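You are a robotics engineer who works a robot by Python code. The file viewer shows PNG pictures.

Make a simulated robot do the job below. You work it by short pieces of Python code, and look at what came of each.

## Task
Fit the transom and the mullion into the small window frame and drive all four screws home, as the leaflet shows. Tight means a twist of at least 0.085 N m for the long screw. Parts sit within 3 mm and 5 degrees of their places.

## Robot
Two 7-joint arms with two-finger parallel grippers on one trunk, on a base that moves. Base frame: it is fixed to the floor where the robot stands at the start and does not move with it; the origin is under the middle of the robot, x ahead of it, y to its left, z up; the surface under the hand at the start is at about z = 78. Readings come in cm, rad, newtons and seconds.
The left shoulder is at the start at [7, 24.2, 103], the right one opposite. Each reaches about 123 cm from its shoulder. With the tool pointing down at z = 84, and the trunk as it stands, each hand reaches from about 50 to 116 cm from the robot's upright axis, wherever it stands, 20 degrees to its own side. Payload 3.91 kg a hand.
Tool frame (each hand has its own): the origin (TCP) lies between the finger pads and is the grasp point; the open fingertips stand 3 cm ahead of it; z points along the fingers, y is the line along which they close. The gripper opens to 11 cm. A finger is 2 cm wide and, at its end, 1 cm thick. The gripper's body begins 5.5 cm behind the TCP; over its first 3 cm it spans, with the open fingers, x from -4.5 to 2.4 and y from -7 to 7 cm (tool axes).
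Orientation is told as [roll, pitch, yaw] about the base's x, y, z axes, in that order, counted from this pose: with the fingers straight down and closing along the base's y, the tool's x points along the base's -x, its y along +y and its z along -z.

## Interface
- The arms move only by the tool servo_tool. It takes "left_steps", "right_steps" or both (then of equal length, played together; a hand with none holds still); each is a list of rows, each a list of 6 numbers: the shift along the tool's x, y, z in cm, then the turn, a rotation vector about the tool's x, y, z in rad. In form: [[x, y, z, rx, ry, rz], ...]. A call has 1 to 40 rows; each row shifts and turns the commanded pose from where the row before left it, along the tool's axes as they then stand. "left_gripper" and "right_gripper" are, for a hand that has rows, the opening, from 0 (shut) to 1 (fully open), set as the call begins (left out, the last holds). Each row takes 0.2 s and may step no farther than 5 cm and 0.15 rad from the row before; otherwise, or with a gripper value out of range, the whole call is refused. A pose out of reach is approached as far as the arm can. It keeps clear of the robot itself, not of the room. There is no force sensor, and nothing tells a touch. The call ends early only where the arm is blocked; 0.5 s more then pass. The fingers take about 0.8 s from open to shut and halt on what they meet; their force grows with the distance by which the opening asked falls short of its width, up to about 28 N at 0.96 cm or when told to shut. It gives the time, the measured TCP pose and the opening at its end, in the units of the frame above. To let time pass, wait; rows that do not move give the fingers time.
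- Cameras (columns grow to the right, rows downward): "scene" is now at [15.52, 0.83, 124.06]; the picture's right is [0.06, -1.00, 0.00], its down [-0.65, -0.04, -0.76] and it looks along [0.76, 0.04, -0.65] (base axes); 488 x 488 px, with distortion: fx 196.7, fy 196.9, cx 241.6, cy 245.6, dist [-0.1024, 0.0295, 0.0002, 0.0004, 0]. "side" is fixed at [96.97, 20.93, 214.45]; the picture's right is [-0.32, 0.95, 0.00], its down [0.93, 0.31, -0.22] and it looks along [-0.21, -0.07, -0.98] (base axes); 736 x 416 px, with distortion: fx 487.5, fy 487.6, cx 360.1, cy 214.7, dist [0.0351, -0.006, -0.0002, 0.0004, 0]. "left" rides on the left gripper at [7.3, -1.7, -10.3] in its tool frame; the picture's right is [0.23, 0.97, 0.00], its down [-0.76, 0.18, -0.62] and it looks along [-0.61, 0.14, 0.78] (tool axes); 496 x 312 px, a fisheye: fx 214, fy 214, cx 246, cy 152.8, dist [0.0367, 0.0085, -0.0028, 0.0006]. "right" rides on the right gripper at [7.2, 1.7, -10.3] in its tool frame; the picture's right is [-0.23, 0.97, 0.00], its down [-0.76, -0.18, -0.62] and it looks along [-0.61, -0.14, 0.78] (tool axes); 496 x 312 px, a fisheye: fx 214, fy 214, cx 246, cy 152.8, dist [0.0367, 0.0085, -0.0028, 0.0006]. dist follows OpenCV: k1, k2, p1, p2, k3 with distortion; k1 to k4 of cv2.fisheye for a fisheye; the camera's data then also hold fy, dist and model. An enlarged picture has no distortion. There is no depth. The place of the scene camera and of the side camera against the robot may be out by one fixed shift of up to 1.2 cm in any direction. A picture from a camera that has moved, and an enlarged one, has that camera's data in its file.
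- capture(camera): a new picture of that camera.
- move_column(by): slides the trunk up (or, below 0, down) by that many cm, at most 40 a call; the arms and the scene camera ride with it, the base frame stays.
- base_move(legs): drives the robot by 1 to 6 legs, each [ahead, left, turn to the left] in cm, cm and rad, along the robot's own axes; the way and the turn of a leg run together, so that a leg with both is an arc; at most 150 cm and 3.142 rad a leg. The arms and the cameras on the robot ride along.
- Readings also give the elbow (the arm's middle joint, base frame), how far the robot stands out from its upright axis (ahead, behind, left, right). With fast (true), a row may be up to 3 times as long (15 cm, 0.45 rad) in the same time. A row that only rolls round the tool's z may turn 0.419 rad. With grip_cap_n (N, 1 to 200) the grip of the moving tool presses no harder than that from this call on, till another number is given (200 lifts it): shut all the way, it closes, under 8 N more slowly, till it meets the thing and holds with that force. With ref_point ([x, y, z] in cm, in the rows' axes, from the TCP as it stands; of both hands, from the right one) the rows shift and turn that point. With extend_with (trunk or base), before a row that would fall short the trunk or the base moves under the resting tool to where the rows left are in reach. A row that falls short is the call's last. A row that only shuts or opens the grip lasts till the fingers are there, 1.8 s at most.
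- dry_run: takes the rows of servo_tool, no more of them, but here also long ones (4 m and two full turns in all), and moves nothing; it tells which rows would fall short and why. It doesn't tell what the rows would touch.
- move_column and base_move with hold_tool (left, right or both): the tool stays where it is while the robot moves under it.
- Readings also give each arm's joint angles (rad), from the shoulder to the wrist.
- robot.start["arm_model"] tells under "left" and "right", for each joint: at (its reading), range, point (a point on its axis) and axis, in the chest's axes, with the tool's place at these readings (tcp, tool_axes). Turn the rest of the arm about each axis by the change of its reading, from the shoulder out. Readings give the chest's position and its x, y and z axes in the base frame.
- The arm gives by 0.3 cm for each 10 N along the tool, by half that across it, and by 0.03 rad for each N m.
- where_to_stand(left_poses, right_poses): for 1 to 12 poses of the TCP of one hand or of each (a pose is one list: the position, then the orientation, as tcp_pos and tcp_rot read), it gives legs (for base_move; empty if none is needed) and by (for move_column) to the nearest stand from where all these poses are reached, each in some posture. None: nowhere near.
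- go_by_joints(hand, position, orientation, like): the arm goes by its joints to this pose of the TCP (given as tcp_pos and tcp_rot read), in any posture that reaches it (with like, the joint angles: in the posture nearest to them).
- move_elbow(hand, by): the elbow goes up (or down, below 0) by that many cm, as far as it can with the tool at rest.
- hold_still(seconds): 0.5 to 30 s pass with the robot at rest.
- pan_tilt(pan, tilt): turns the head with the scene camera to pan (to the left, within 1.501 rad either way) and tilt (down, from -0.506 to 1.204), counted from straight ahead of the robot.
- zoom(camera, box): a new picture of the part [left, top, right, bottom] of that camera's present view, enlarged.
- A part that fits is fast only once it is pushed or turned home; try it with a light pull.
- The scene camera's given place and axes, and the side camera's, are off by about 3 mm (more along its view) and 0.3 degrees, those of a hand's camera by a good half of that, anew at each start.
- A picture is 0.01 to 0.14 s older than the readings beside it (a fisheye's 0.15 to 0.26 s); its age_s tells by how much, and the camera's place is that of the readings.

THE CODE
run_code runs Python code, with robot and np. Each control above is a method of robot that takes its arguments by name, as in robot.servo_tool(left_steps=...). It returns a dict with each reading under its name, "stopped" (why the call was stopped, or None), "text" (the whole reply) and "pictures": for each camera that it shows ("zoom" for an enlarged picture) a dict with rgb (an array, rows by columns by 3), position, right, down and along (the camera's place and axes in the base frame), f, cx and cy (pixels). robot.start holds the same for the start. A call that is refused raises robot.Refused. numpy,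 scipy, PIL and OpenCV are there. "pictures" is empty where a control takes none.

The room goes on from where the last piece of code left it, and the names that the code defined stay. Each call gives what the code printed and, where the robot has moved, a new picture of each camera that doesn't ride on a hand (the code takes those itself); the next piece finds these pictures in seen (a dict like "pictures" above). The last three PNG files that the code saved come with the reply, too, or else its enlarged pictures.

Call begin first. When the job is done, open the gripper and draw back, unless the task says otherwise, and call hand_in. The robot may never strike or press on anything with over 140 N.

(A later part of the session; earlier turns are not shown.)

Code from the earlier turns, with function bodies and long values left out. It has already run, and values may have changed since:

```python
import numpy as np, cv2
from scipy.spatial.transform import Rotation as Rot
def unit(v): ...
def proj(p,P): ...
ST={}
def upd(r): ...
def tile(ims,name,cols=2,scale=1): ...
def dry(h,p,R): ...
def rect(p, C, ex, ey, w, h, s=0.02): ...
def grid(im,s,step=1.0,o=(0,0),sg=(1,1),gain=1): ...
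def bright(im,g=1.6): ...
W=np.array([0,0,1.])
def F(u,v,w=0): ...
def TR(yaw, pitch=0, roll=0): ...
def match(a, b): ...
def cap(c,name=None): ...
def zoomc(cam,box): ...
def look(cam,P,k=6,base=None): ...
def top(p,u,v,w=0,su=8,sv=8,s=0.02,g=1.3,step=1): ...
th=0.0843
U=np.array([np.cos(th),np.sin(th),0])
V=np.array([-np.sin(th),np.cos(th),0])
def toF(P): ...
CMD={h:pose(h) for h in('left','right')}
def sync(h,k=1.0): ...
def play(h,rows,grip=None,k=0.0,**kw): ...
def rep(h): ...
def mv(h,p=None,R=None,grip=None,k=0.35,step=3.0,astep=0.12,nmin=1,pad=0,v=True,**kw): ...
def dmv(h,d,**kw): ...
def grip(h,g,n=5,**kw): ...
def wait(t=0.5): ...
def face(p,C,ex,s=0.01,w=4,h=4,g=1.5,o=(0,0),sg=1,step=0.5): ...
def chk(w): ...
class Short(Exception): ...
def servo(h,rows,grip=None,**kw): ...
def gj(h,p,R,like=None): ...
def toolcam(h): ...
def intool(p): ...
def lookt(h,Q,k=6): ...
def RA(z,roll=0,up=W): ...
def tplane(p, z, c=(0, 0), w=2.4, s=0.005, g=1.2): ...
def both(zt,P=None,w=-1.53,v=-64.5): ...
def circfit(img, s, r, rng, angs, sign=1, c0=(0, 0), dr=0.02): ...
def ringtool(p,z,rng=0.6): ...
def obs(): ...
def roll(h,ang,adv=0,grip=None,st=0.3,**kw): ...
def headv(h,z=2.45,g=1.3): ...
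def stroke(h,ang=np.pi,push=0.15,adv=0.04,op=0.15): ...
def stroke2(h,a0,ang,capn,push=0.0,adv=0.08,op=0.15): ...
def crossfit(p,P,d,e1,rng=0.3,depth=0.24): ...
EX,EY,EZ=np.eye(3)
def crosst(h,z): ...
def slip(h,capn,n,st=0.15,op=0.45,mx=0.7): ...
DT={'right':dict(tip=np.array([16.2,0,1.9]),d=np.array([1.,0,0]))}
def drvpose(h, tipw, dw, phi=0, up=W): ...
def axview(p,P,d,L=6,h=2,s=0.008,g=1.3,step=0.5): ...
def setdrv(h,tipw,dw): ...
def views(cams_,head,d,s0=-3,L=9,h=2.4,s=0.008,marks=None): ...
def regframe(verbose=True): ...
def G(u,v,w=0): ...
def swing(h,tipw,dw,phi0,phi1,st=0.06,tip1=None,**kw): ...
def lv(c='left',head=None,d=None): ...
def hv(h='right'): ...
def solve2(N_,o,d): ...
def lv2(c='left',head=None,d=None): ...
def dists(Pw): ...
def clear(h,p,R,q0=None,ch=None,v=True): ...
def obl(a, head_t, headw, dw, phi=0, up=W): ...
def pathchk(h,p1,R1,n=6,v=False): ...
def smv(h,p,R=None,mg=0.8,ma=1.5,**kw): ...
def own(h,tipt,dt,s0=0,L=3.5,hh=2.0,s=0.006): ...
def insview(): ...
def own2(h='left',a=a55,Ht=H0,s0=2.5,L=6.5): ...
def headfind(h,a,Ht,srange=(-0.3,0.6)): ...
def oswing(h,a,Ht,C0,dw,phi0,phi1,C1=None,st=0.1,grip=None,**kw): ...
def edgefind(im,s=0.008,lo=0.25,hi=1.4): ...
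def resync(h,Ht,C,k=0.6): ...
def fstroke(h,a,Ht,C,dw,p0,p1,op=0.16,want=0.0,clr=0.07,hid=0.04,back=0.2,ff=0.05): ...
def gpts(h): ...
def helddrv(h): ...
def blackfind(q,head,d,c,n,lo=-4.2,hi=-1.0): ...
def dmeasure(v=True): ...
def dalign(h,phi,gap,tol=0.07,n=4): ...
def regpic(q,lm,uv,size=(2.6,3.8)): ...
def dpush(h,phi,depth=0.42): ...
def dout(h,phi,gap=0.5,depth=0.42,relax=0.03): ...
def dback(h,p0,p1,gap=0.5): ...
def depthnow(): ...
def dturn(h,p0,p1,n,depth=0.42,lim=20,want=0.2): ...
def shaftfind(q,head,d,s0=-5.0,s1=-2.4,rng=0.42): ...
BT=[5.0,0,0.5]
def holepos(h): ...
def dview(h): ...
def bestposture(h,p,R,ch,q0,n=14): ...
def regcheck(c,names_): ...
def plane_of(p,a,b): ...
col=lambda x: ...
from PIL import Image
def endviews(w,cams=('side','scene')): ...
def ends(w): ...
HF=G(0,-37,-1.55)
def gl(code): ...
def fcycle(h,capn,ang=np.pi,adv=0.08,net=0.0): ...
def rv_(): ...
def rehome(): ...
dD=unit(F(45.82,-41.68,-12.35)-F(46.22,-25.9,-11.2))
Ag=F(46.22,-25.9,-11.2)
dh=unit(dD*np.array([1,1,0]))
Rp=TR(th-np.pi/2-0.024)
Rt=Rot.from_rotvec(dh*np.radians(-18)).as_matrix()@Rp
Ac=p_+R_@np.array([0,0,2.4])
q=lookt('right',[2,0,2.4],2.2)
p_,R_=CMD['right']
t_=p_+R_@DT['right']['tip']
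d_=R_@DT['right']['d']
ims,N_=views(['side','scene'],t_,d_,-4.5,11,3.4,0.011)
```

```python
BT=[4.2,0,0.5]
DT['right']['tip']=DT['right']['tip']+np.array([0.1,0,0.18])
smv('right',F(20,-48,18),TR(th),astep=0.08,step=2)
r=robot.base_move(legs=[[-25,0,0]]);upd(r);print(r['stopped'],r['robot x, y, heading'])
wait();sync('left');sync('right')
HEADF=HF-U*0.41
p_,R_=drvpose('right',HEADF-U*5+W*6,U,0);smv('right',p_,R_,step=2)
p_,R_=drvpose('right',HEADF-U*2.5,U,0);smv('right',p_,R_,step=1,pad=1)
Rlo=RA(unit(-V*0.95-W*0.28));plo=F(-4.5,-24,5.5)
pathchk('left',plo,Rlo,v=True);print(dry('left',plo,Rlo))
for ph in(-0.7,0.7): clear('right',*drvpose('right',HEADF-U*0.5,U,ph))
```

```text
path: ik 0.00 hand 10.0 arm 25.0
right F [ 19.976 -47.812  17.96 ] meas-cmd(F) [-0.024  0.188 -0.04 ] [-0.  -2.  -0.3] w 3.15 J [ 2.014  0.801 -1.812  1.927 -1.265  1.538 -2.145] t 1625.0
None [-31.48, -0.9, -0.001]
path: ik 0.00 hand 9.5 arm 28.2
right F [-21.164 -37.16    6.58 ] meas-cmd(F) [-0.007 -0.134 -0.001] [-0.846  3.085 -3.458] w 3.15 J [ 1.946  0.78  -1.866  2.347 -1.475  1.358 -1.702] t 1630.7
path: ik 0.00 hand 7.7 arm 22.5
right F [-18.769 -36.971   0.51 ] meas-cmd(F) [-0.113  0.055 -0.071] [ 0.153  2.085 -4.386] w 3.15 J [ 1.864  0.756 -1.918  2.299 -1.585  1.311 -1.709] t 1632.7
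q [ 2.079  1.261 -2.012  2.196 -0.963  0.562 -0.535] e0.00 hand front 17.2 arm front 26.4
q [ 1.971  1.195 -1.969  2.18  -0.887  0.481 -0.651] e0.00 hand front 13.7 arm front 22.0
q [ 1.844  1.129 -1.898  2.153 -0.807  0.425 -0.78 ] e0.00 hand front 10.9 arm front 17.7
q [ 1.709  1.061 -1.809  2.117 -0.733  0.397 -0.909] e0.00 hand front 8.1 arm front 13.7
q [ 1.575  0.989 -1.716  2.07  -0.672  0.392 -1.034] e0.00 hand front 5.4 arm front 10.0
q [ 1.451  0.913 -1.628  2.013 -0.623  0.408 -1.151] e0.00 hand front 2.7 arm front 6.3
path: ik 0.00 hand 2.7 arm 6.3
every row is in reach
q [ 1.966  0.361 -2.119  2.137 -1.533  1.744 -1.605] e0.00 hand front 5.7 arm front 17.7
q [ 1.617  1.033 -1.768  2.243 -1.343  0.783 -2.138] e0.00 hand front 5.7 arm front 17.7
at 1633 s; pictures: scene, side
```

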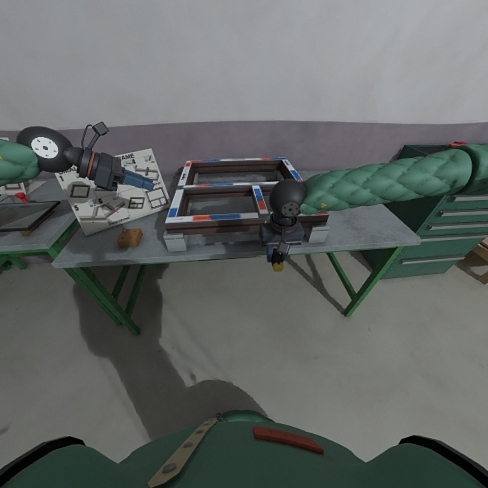

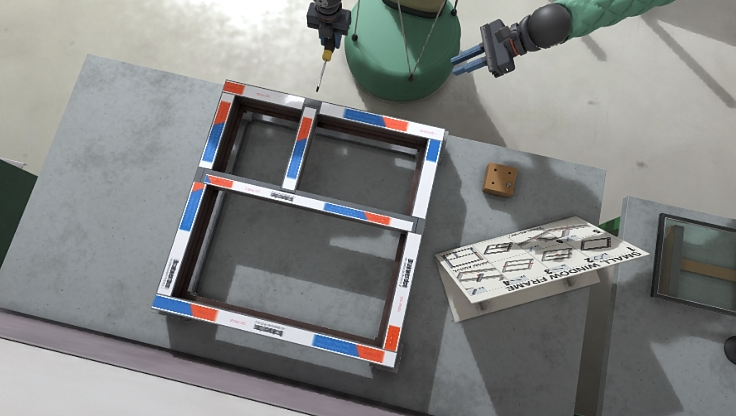

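```python
Rlo=RA(unit(-V*0.96+U*0.12-W*0.24));plo=F(-7.5,-23,3.0)
smv('left',plo,Rlo);wait();sync('left')
SITE=dict(head=HEADF,d=U,cams=['left','side'],reg=('fn',(2,-34.8)),depth=0.5,sr={'left':(-7.5,-4.5),'side':(-7.5,-4.5)})
ims,N_=views(['left','side'],HEADF,U,-4,11,2.4,0.009);tile(ims,'b.png',1)
Image.fromarray(cv2.resize(bright(cap('left'),1.2),(992,624))).save('c.png')
q=look('left',HEADF,6);q2=regpic(q,*SITE['reg']);print(q2['position']-q['position'])
```

```text
path: ik 0.00 hand 1.4 arm 6.9
left F [ -7.56  -22.966   2.96 ] meas-cmd(F) [-0.06   0.034 -0.04 ] [ 4.835 -1.375 -0.691] w 1.65 J [ 1.414  0.972 -1.66   2.143 -0.803  0.199 -1.004] t 1635.8
left n [-0.    -0.54   0.842] cam [ -6.872 -14.696  12.824]
side n [ 0.     0.978 -0.208] cam [ 55.744 -10.379 123.904]
[0.389 0.185 0.   ]
at 1636 s; pictures: scene, side, b.png, c.png
```

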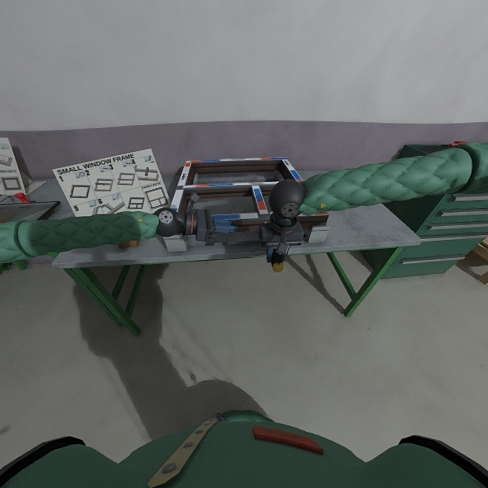

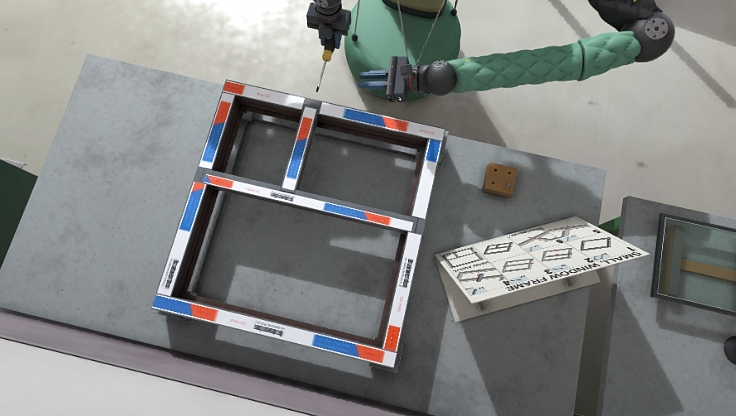

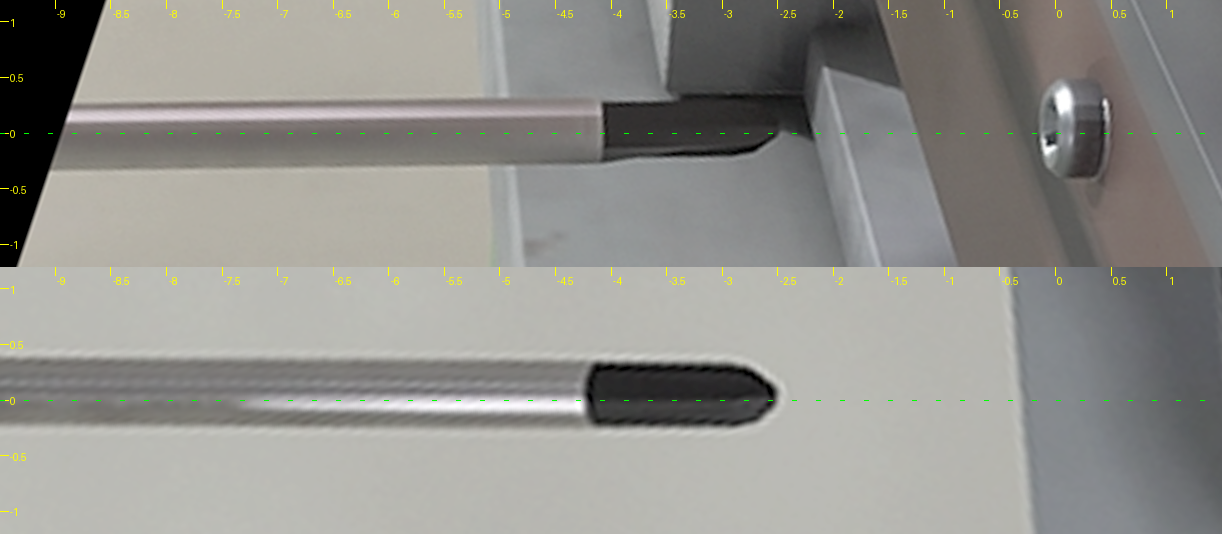

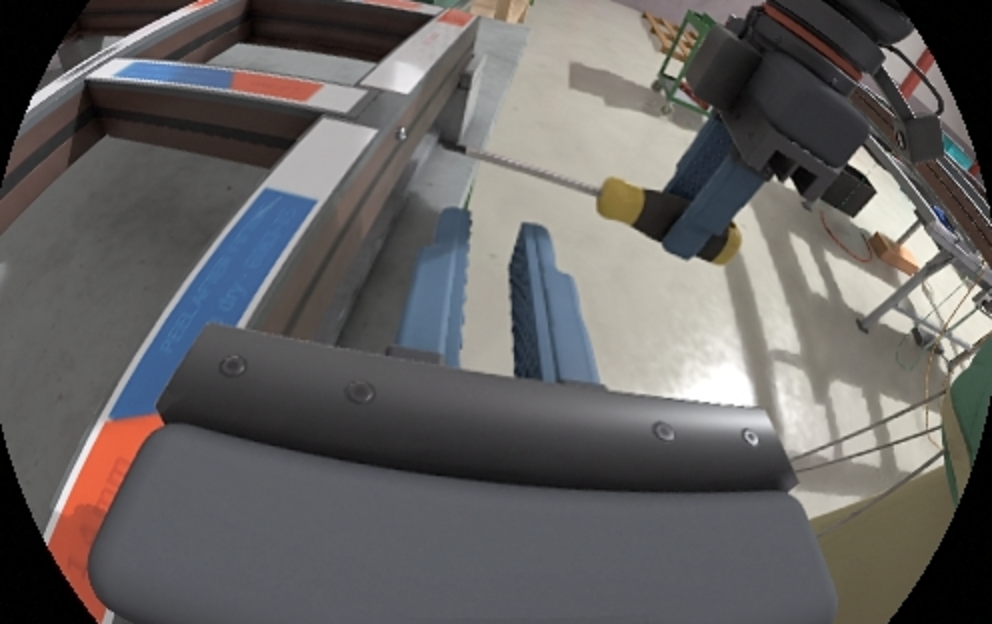

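```python
REFS={}
REFS['front']=look('side',F(2,-35,0),6)
ql=look('left',F(2,-35,0),5)
tile([top(REFS['front'],2,-35,0,su=7,sv=9,s=0.015),top(ql,2,-35,0,su=7,sv=9,s=0.015)],'b.png',2)
_regpic0=regpic
def regpic(q,lm,uv,size=(2.6,3.8)):
    if lm not in REFS: return _regpic0(q,lm,uv,size)
    T=rect(REFS[lm],F(*uv),U,V,size[0],size[1],0.02).astype(np.float32);qr=look(q['cam'],F(*uv),6)
    d,m=match(T,rect(qr,F(*uv),U,V,size[0]+1.2,size[1]+1.2,0.02).astype(np.float32))
    q=dict(q)
    if m>0.75: q['position']=qr['position']-(U*d[0]+V*d[1])*0.02
    else: print('no reg',q['cam'],m)
    q['m']=m
    return q
for uv,sz in(((1.2,-34.0),(2.4,1.8)),((3.2,-34.3),(2.2,3.0)),((2,-35),(4.4,3.0))):
    q=look('left',HEADF,6);q2=regpic(q,'front',uv,sz);print(np.array([U,V,W])@(q2['position']-q['position']),q2['m'])
```

```text
[-0.058  0.149  0.   ] 0.9514440894126892
[-0.069  0.142  0.   ] 0.9740954041481018
[-0.067  0.148  0.   ] 0.9154832363128662
at 1636 s; pictures: b.png
```

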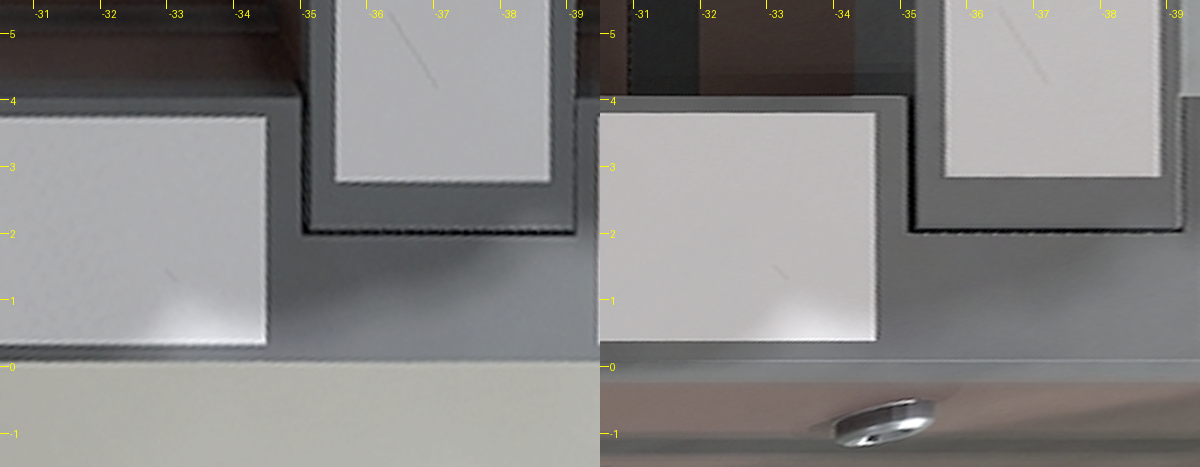

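```python
SITE['reg']=('front',(3.2,-34.3),(2.2,3.0))
HEADF=HF-U*0.5+V*0.04-W*0.02;SITE['head']=HEADF
def lv3(c=None):
    S_=SITE;c=c or S_['cams'][0];head,d=S_['head'],S_['d']
    q=regpic(look(c,head,6),*S_['reg']);n=unit(np.cross(d,head-q['position']))
    if n[2]<-0.5 or (abs(n[2])<=0.5 and np.dot(n,U+V*0.5)<0): n=-n
    return grid(rect(q,head-d*0.4,d,-n,2.2,1.3,0.005),0.005,0.5,(-0.4,0),(1,-1),1.4)
im0=lv3()
p_,R_=drvpose('right',HEADF-U*0.6,U,0);mv('right',p_,R_,step=0.5,pad=1,k=0);wait()
SITE['sr']={'left':(-5.5,-2.6),'side':(-5.5,-2.6)}
ims=dalign('right',0,0.5)
tile(ims,'b.png',1);tile([im0,lv3()],'c.png',2)
```

```text
right F [-16.901 -36.949   0.6  ] meas-cmd(F) [-0.054  0.038  0.039] [ 0.156 -0.914  3.614] w 3.15 J [ 1.864  0.744 -1.923  2.264 -1.585  1.306 -1.742] t 1637.6
off [-0.004  0.076] ax -0.52 e [-0.     0.089  0.052]
off [-0.028  0.044] ax -0.54 e [-0.     0.044 -0.005]
at 1639 s; pictures: scene, side, b.png, c.png
```

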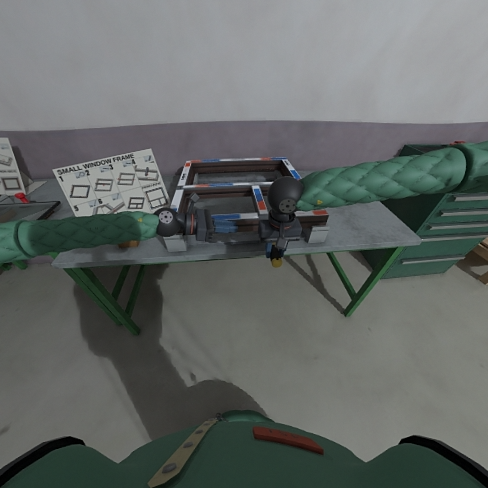

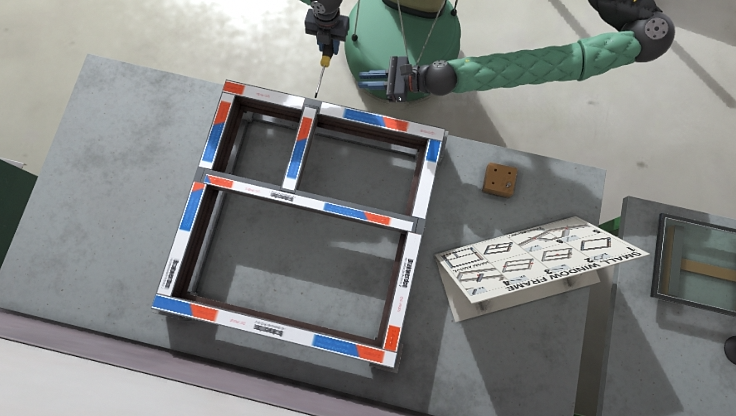

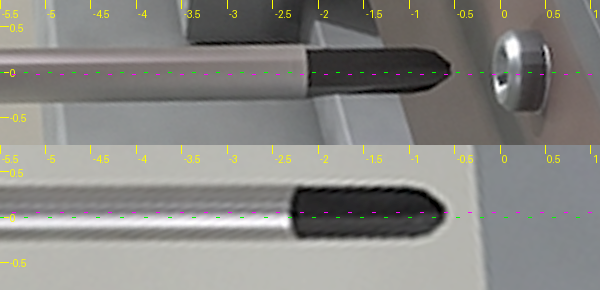

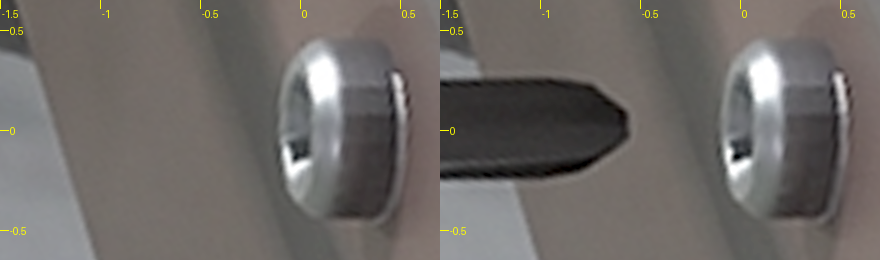

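```python
dback('right',0,-0.6)
ims=dalign('right',-0.6,0.5);tile(ims,'b.png',1)
e,ax,_=dmeasure()
if np.linalg.norm(e)<0.09:
    ims=dpush('right',-0.6,0.42);print(depthnow());tile(ims+[],'c.png',1);Image.fromarray(lv3()).save('d.png')
```

```text
right F [-16.947 -35.71    0.06 ] meas-cmd(F) [-0.048  0.213 -0.123] [-0.432 -4.905  2.615] w 3.15 J [ 1.955  0.426 -2.075  2.187 -1.553  1.7   -1.593] t 1641.7
off [-0.052  0.108] ax -0.71 e [-0.     0.113  0.01 ]
off [-0.02 -0.06] ax -0.52 e [ 0.    -0.077 -0.073]
off [-0.004  0.004] ax -0.49 e [ 0.     0.004 -0.002]
off [-0.004  0.004] ax -0.49 e [ 0.     0.004 -0.002]
right F [-16.159 -35.887   0.24 ] meas-cmd(F) [-0.401  0.09   0.007] [0.083 6.129 0.674] w 3.15 J [ 1.951  0.426 -2.073  2.162 -1.552  1.702 -1.616] t 1646.1
(np.float64(0.02200000000000002), np.float64(0.020000000000000406))
at 1646 s; pictures: scene, side, b.png, c.png, d.png
```

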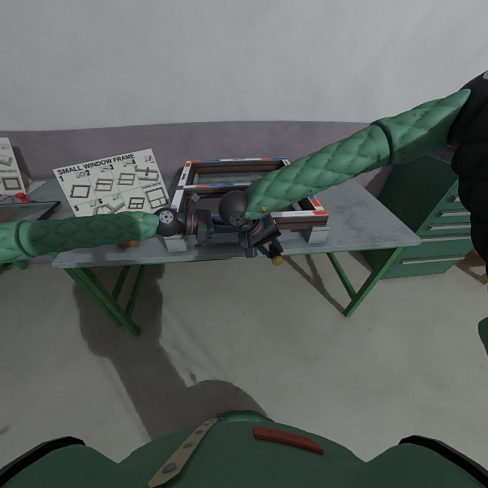

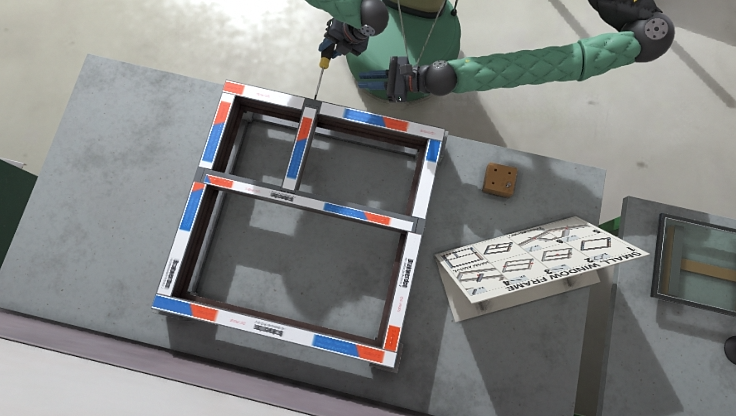

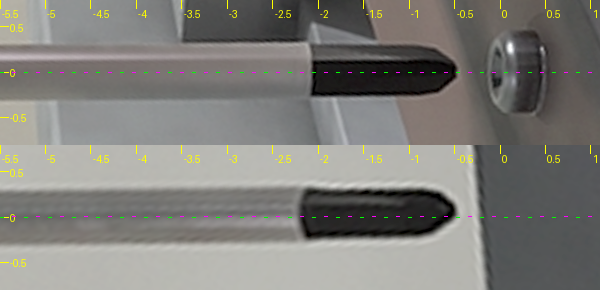

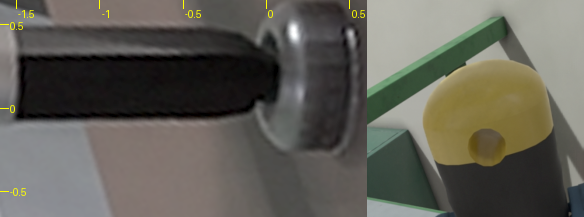

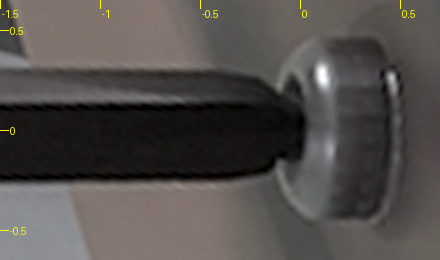

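```python
SITE['sr']={'left':(-5.0,-2.2),'side':(-5.0,-2.2)}
e,ax,ims=dmeasure()
p_,R_=drvpose('right',HEADF+U*0.25,U,-0.6);mv('right',p_,R_,k=0,step=0.2,pad=1);wait()
e,ax,ims2=dmeasure();tile(ims+ims2,'b.png',2)
q=look('left',HEADF,6);c_=proj(q,HEADF).astype(int)
Image.fromarray(cv2.resize(bright(q['rgb'][c_[1]-50:c_[1]+50,c_[0]-50:c_[0]+90],1.7),None,fx=6,fy=6,interpolation=cv2.INTER_CUBIC)).save('c.png')
```

```text
off [-0.012  0.004] ax 0.02 e [-0.     0.001 -0.013]
right F [-16.161 -35.917   0.24 ] meas-cmd(F) [-0.234  0.061  0.007] [-0.789  3.087  3.617] w 3.15 J [ 1.951  0.428 -2.073  2.166 -1.553  1.702 -1.616] t 1646.6
off [ 0.012 -0.004] ax 0.01 e [-0.    -0.001  0.013]
at 1647 s; pictures: scene, side, b.png, c.png
```

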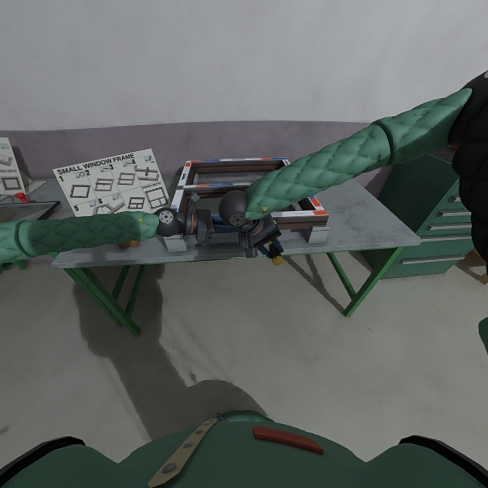

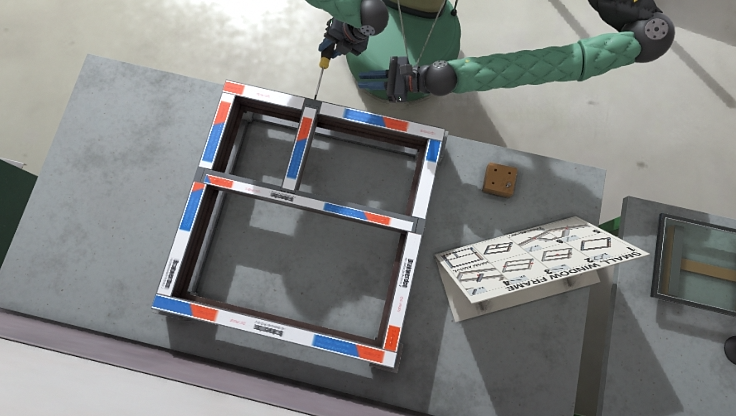

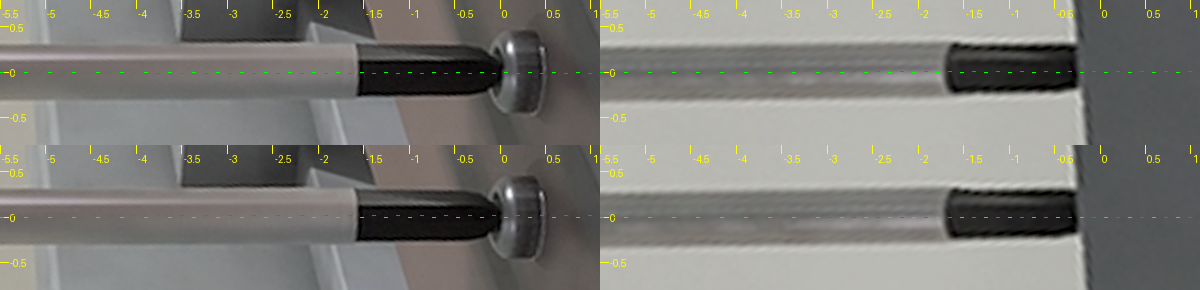

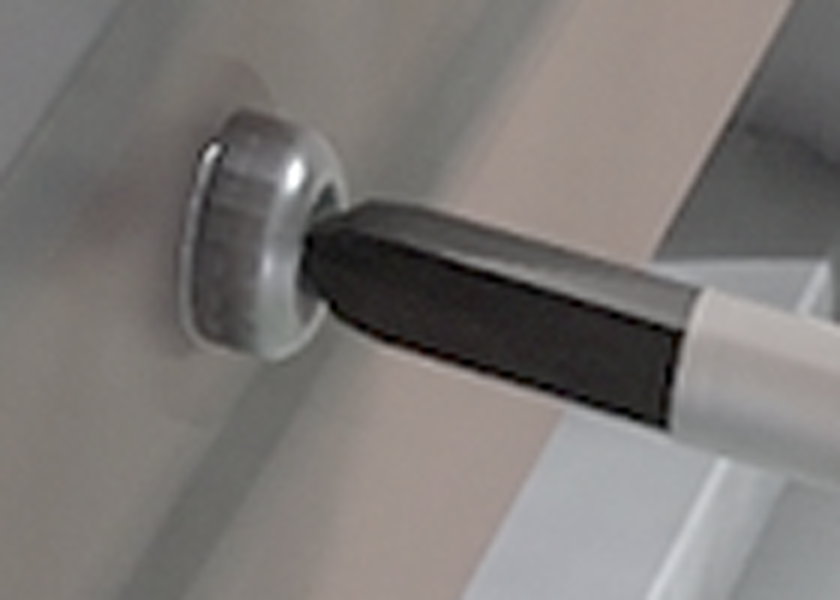

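```python
ims,phi=dturn('right',-0.6,0.0,4,depth=0.28,want=0.15)
tile(ims,'b.png',2)
```

```text
[ -2.  200.8 275.5 137. ]
phi -0.45 hole [ 1.5 -2.   0.  -2. ] w 3.15 lag 2.0 ax 0.12 tip 0.01 off -0.01 cmd 0.28
phi -0.30 hole [ 1.   1.6 -1.5 -3. ] w 3.15 lag 3.0 ax 0.11 tip 0.17 off -0.02 cmd 0.28
phi -0.15 hole [ 1.   3.1 -1.5 -3. ] w 3.15 lag 2.4 ax 0.08 tip 0.18 off -0.06 cmd 0.28
phi 0.00 hole [ 1.   1.6 -0.5 -3. ] w 3.15 lag 1.8 ax -0.00 tip 0.21 off -0.09 cmd 0.32
at 1653 s; pictures: scene, side, b.png
```

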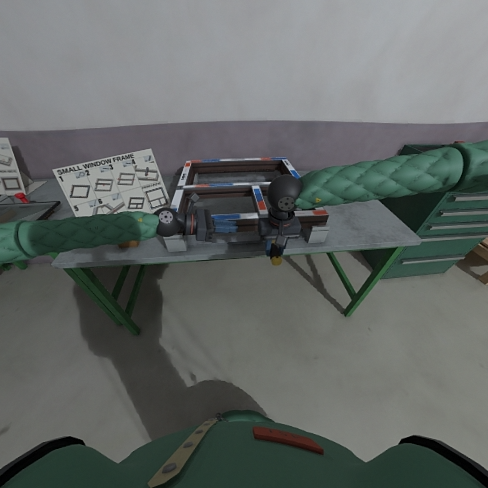

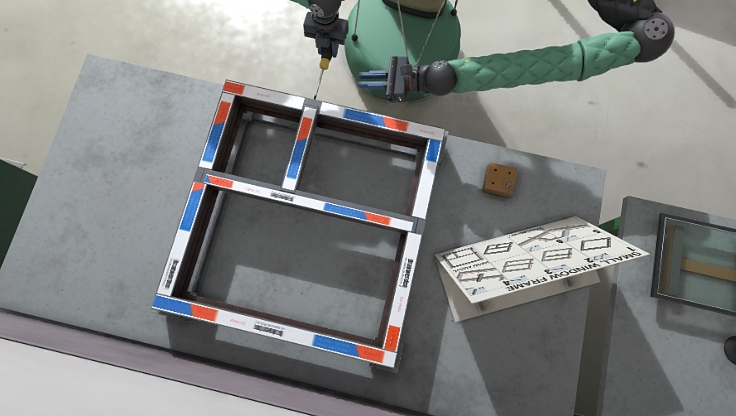

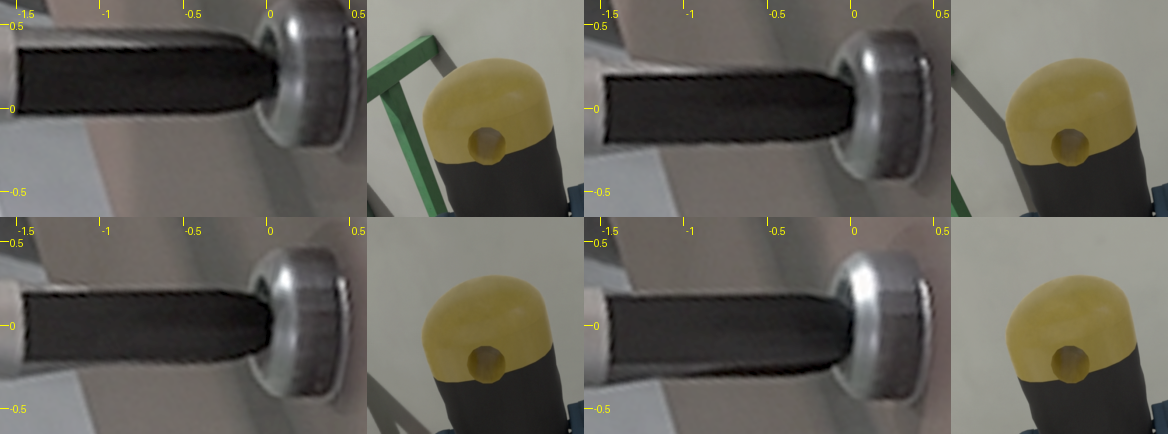

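```python
def dview(h):
    a=lv3();b=cv2.resize(bright(lookt(h,BT,6),1.3),(260,260),interpolation=cv2.INTER_AREA)
    return np.hstack([a,b])
p_,R_=drvpose('right',HEADF+U*0.52,U,0);mv('right',p_,R_,k=0,step=0.1,pad=1);wait()
print(depthnow());ims0=[dview('right')]
ims,phi=dturn('right',0,0.45,3,depth=0.52,want=0.2)
tile(ims0+ims,'b.png',2)
```

```text
right F [-15.654 -37.044   0.37 ] meas-cmd(F) [ 0.003  0.139 -0.154] [-1.841 -0.916 -2.533] w 3.15 J [ 1.862  0.738 -1.923  2.239 -1.58   1.304 -1.756] t 1654.0
(np.float64(0.28600000000000003), np.float64(-0.04399999999999965))
[ -1.5 201.9 275.5 134. ]
phi 0.15 hole [-1.5 -2.1  0.  -3. ] w 3.15 lag 2.2 ax 0.10 tip 0.29 off -0.05 cmd 0.52
phi 0.30 hole [ 0.  2.  0. -7.] w 3.15 lag -0.3 ax 0.12 tip 0.25 off -0.04 cmd 0.56
phi 0.45 hole [ -0.5   0.   -2.5 -10. ] w 3.15 lag -0.1 ax 0.13 tip 0.24 off -0.04 cmd 0.60
at 1659 s; pictures: scene, side, b.png
```

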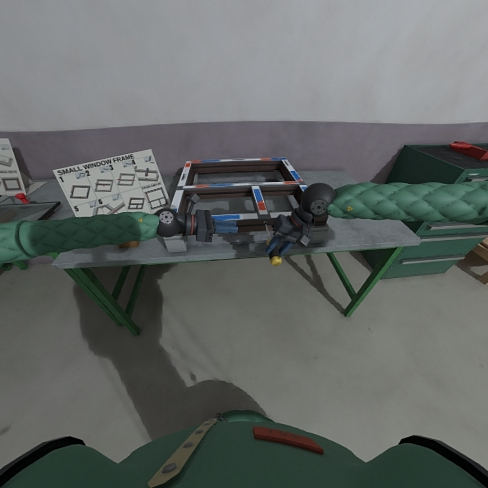

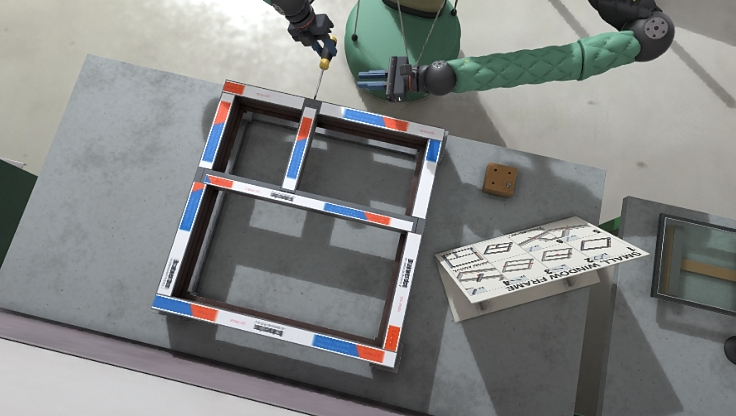

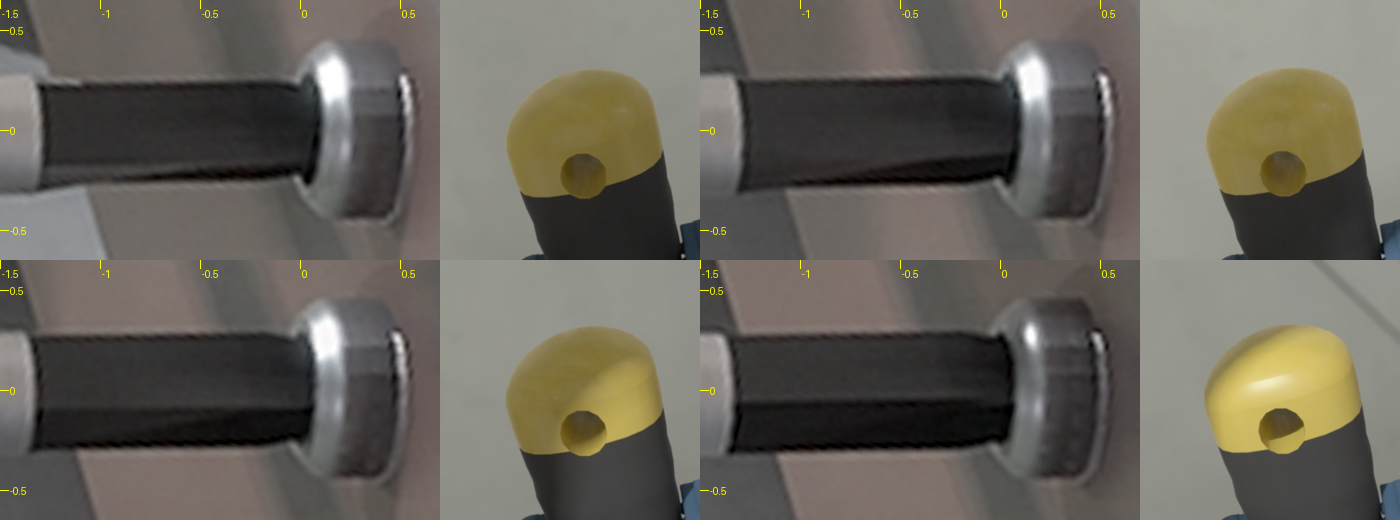

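```python
for ph in(1.0,1.2): clear('right',*drvpose('right',HEADF+U*0.5,U,ph))
ims,phi=dturn('right',0.45,1.05,4,depth=0.62,want=0.15)
tile(ims,'b.png',2)
```

```text
q [ 1.389  1.092 -1.61   2.191 -1.063  0.627 -2.474] e0.00 hand front 4.7 arm front 14.1
q [ 1.158  1.108 -1.417  2.163 -0.838  0.593 -2.727] e0.00 hand front 4.7 arm front 12.6
[ -2.  201.9 273.  124. ]
phi 0.60 hole [-0.5  1.1 -2.5 -6. ] w 3.15 lag -1.8 ax -0.02 tip 0.24 off -0.08 cmd 0.62
phi 0.75 hole [ -0.5   1.6  -4.  -13. ] w 3.15 lag -3.6 ax 0.05 tip 0.23 off -0.04 cmd 0.66
phi 0.90 hole [ -1.5   5.4  -4.  -21. ] w 3.15 lag -0.5 ax 0.01 tip 0.25 off -0.08 cmd 0.70
phi 1.05 hole [  0.    3.9  -6.  -23. ] w 3.15 lag 2.2 ax -0.09 tip 0.36 off -0.08 cmd 0.74
at 1666 s; pictures: scene, side, b.png
```

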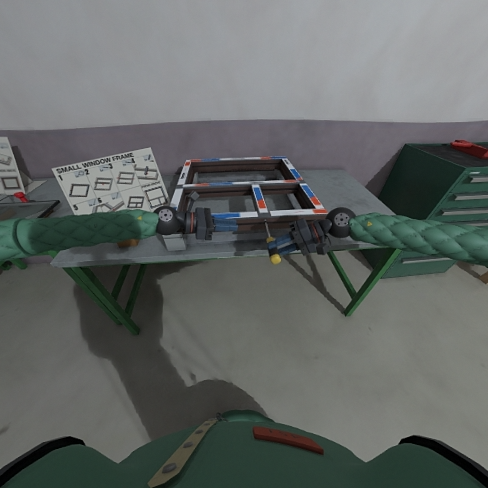

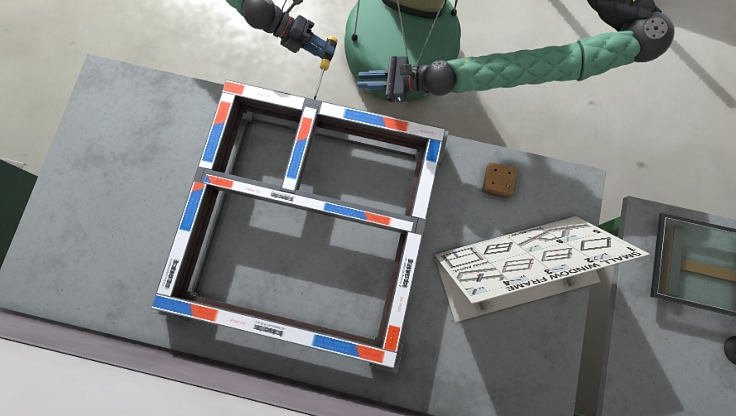

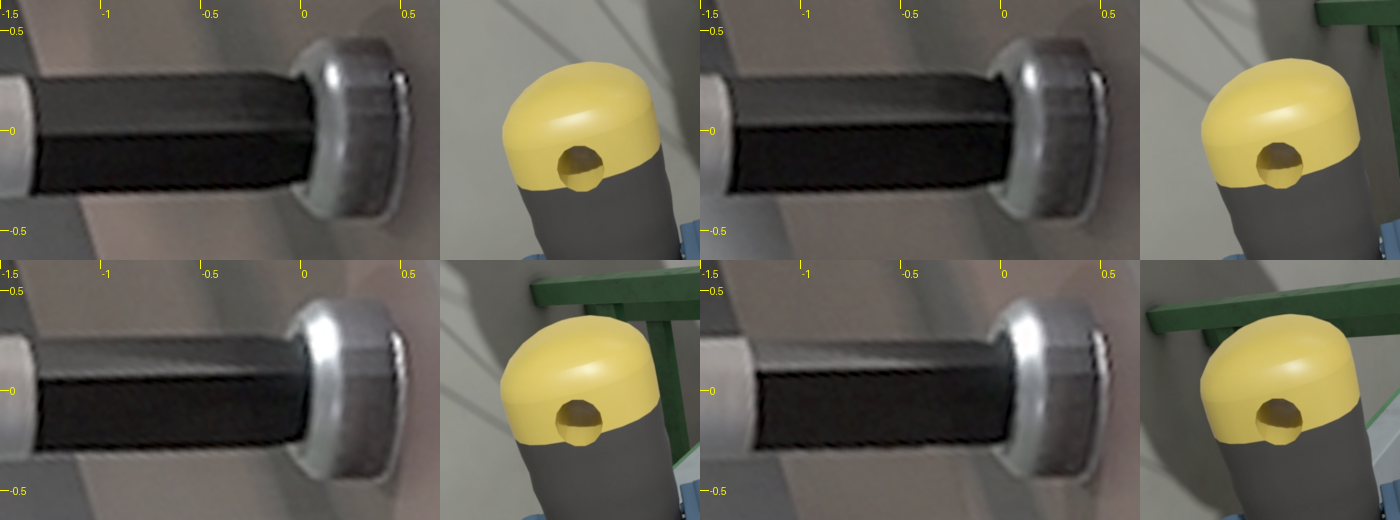

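```python
ims,phi=dturn('right',1.05,1.2,1,depth=0.82,want=0.1)
phi=dout('right',phi,gap=0.75,depth=0.82)
print(holepos('right'))
dback('right',phi,-0.45,gap=0.75)
SITE['sr']={'left':(-5.5,-2.6),'side':(-5.5,-2.6)}
ims2=dalign('right',-0.45,0.5);print(DT['right']);tile(ims,'b.png',1);tile(ims2,'c.png',1)
ims,N_=views(['left','side'],HEADF,U,-5,11,2.4,0.009);tile(ims,'d.png',1)
```

```text
[ -2.  205.2 267.  101. ]
phi 1.20 hole [ 1.  -2.6 -0.5 -1. ] w 3.18 lag -3.2 ax 0.03 tip 0.37 off -0.05 cmd 0.82
(np.float64(-2.0), np.float64(204.60000000000002), np.float64(266.0), np.int32(102))
right F [-16.941 -36.122   0.14 ] meas-cmd(F) [ 0.086  0.137 -0.233] [ 0.274 -3.106 -1.011] w 3.18 J [ 1.962  0.501 -2.046  2.211 -1.555  1.593 -1.62 ] t 1676.2
off [-0.26  0.14] ax -1.18 e [-0.     0.09  -0.251]
off [ 0.012 -0.02 ] ax -0.48 e [ 0.    -0.02   0.001]
{'tip': array([-15.251,   0.276,   3.41 ]), 'd': array([-0.997, -0.002,  0.073])}
left n [ 0.    -0.54   0.842] cam [ -6.757 -14.766  12.734]
side n [ 0.     0.978 -0.208] cam [ 55.744 -10.379 123.904]
at 1677 s; pictures: scene, side, b.png, c.png, d.png
```

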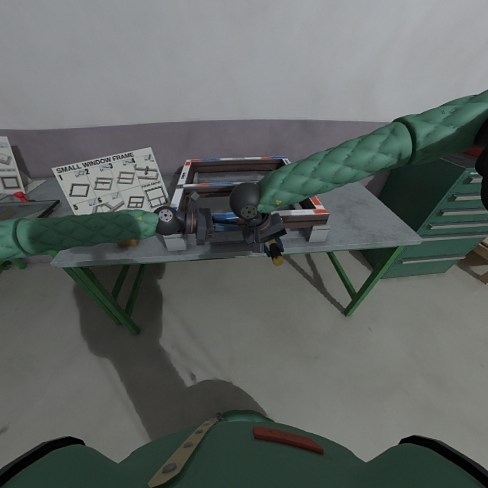

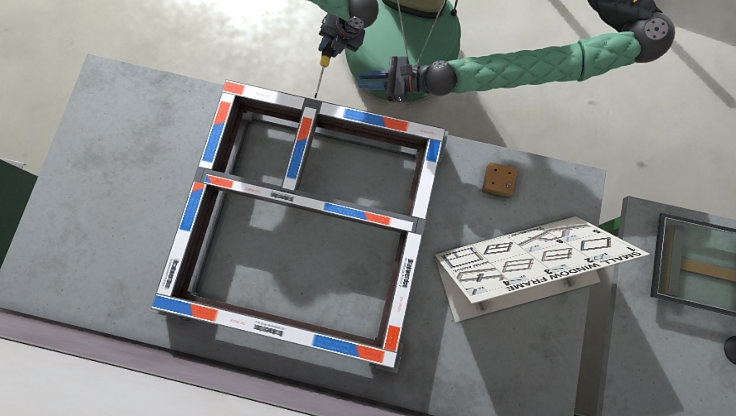

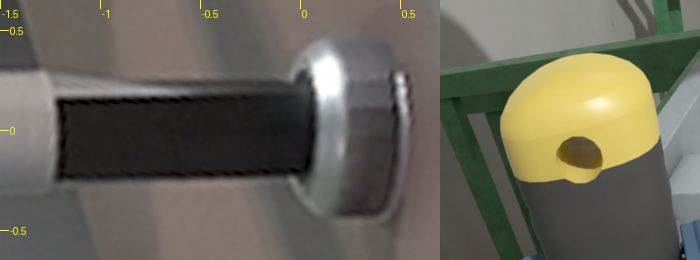

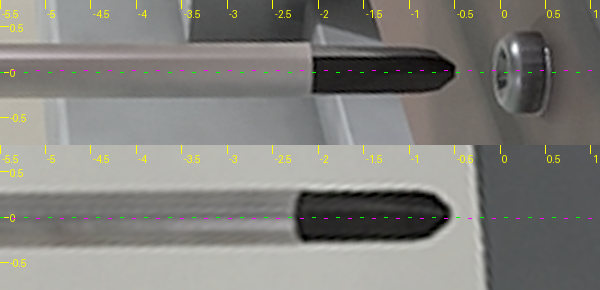

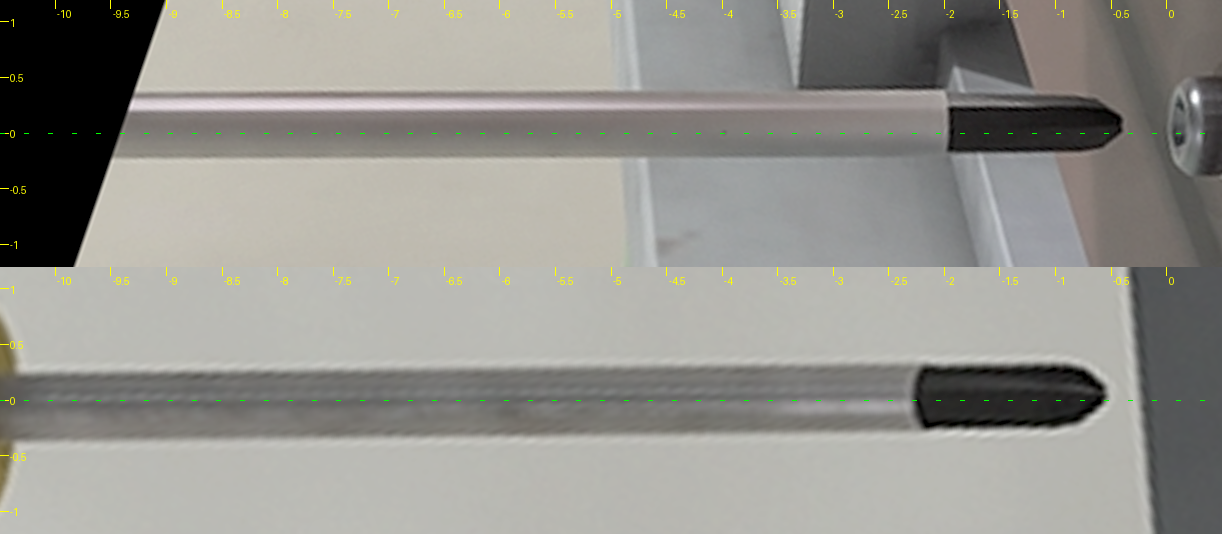

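```python
ims0=dpush('right',-0.45,0.5);print(depthnow())
ims,phi=dturn('right',-0.45,0.45,6,depth=0.52,want=0.12,lim=18)
tile(ims0+ims,'b.png',2)
```

```text
right F [-15.481 -36.185   0.49 ] meas-cmd(F) [-0.121  0.147 -0.133] [ 0.99   5.919 -6.95 ] w 3.18 J [ 1.958  0.499 -2.042  2.175 -1.548  1.6   -1.653] t 1679.9
(np.float64(0.09400000000000008), np.float64(-0.01999999999999963))
[ -2.5 199.4 258.   84. ]
phi -0.30 hole [ -1.    3.2  -1.  -12. ] w 3.18 lag -2.9 ax 0.08 tip 0.08 off -0.04 cmd 0.52
phi -0.15 hole [  0.    3.2  -3.5 -15. ] w 3.18 lag -1.5 ax 0.04 tip 0.10 off -0.05 cmd 0.52
phi -0.00 hole [ -0.5   3.7  -7.  -20. ] w 3.18 lag 4.8 ax -0.05 tip 0.11 off -0.06 cmd 0.56
phi 0.15 hole [ -1.5   4.2  -9.  -26. ] w 3.18 lag -0.8 ax 0.03 tip 0.02 off -0.10 cmd 0.60
phi 0.30 hole [ -1.   -4.6 -12.  -32. ] w 3.17 lag 2.5 ax 0.05 tip 0.02 off -0.10 cmd 0.64
phi 0.45 hole [ -0.5   9.1 -14.  -38. ] w 3.17 lag 0.9 ax -0.01 tip 0.02 off -0.12 cmd 0.68
at 1690 s; pictures: scene, side, b.png
```

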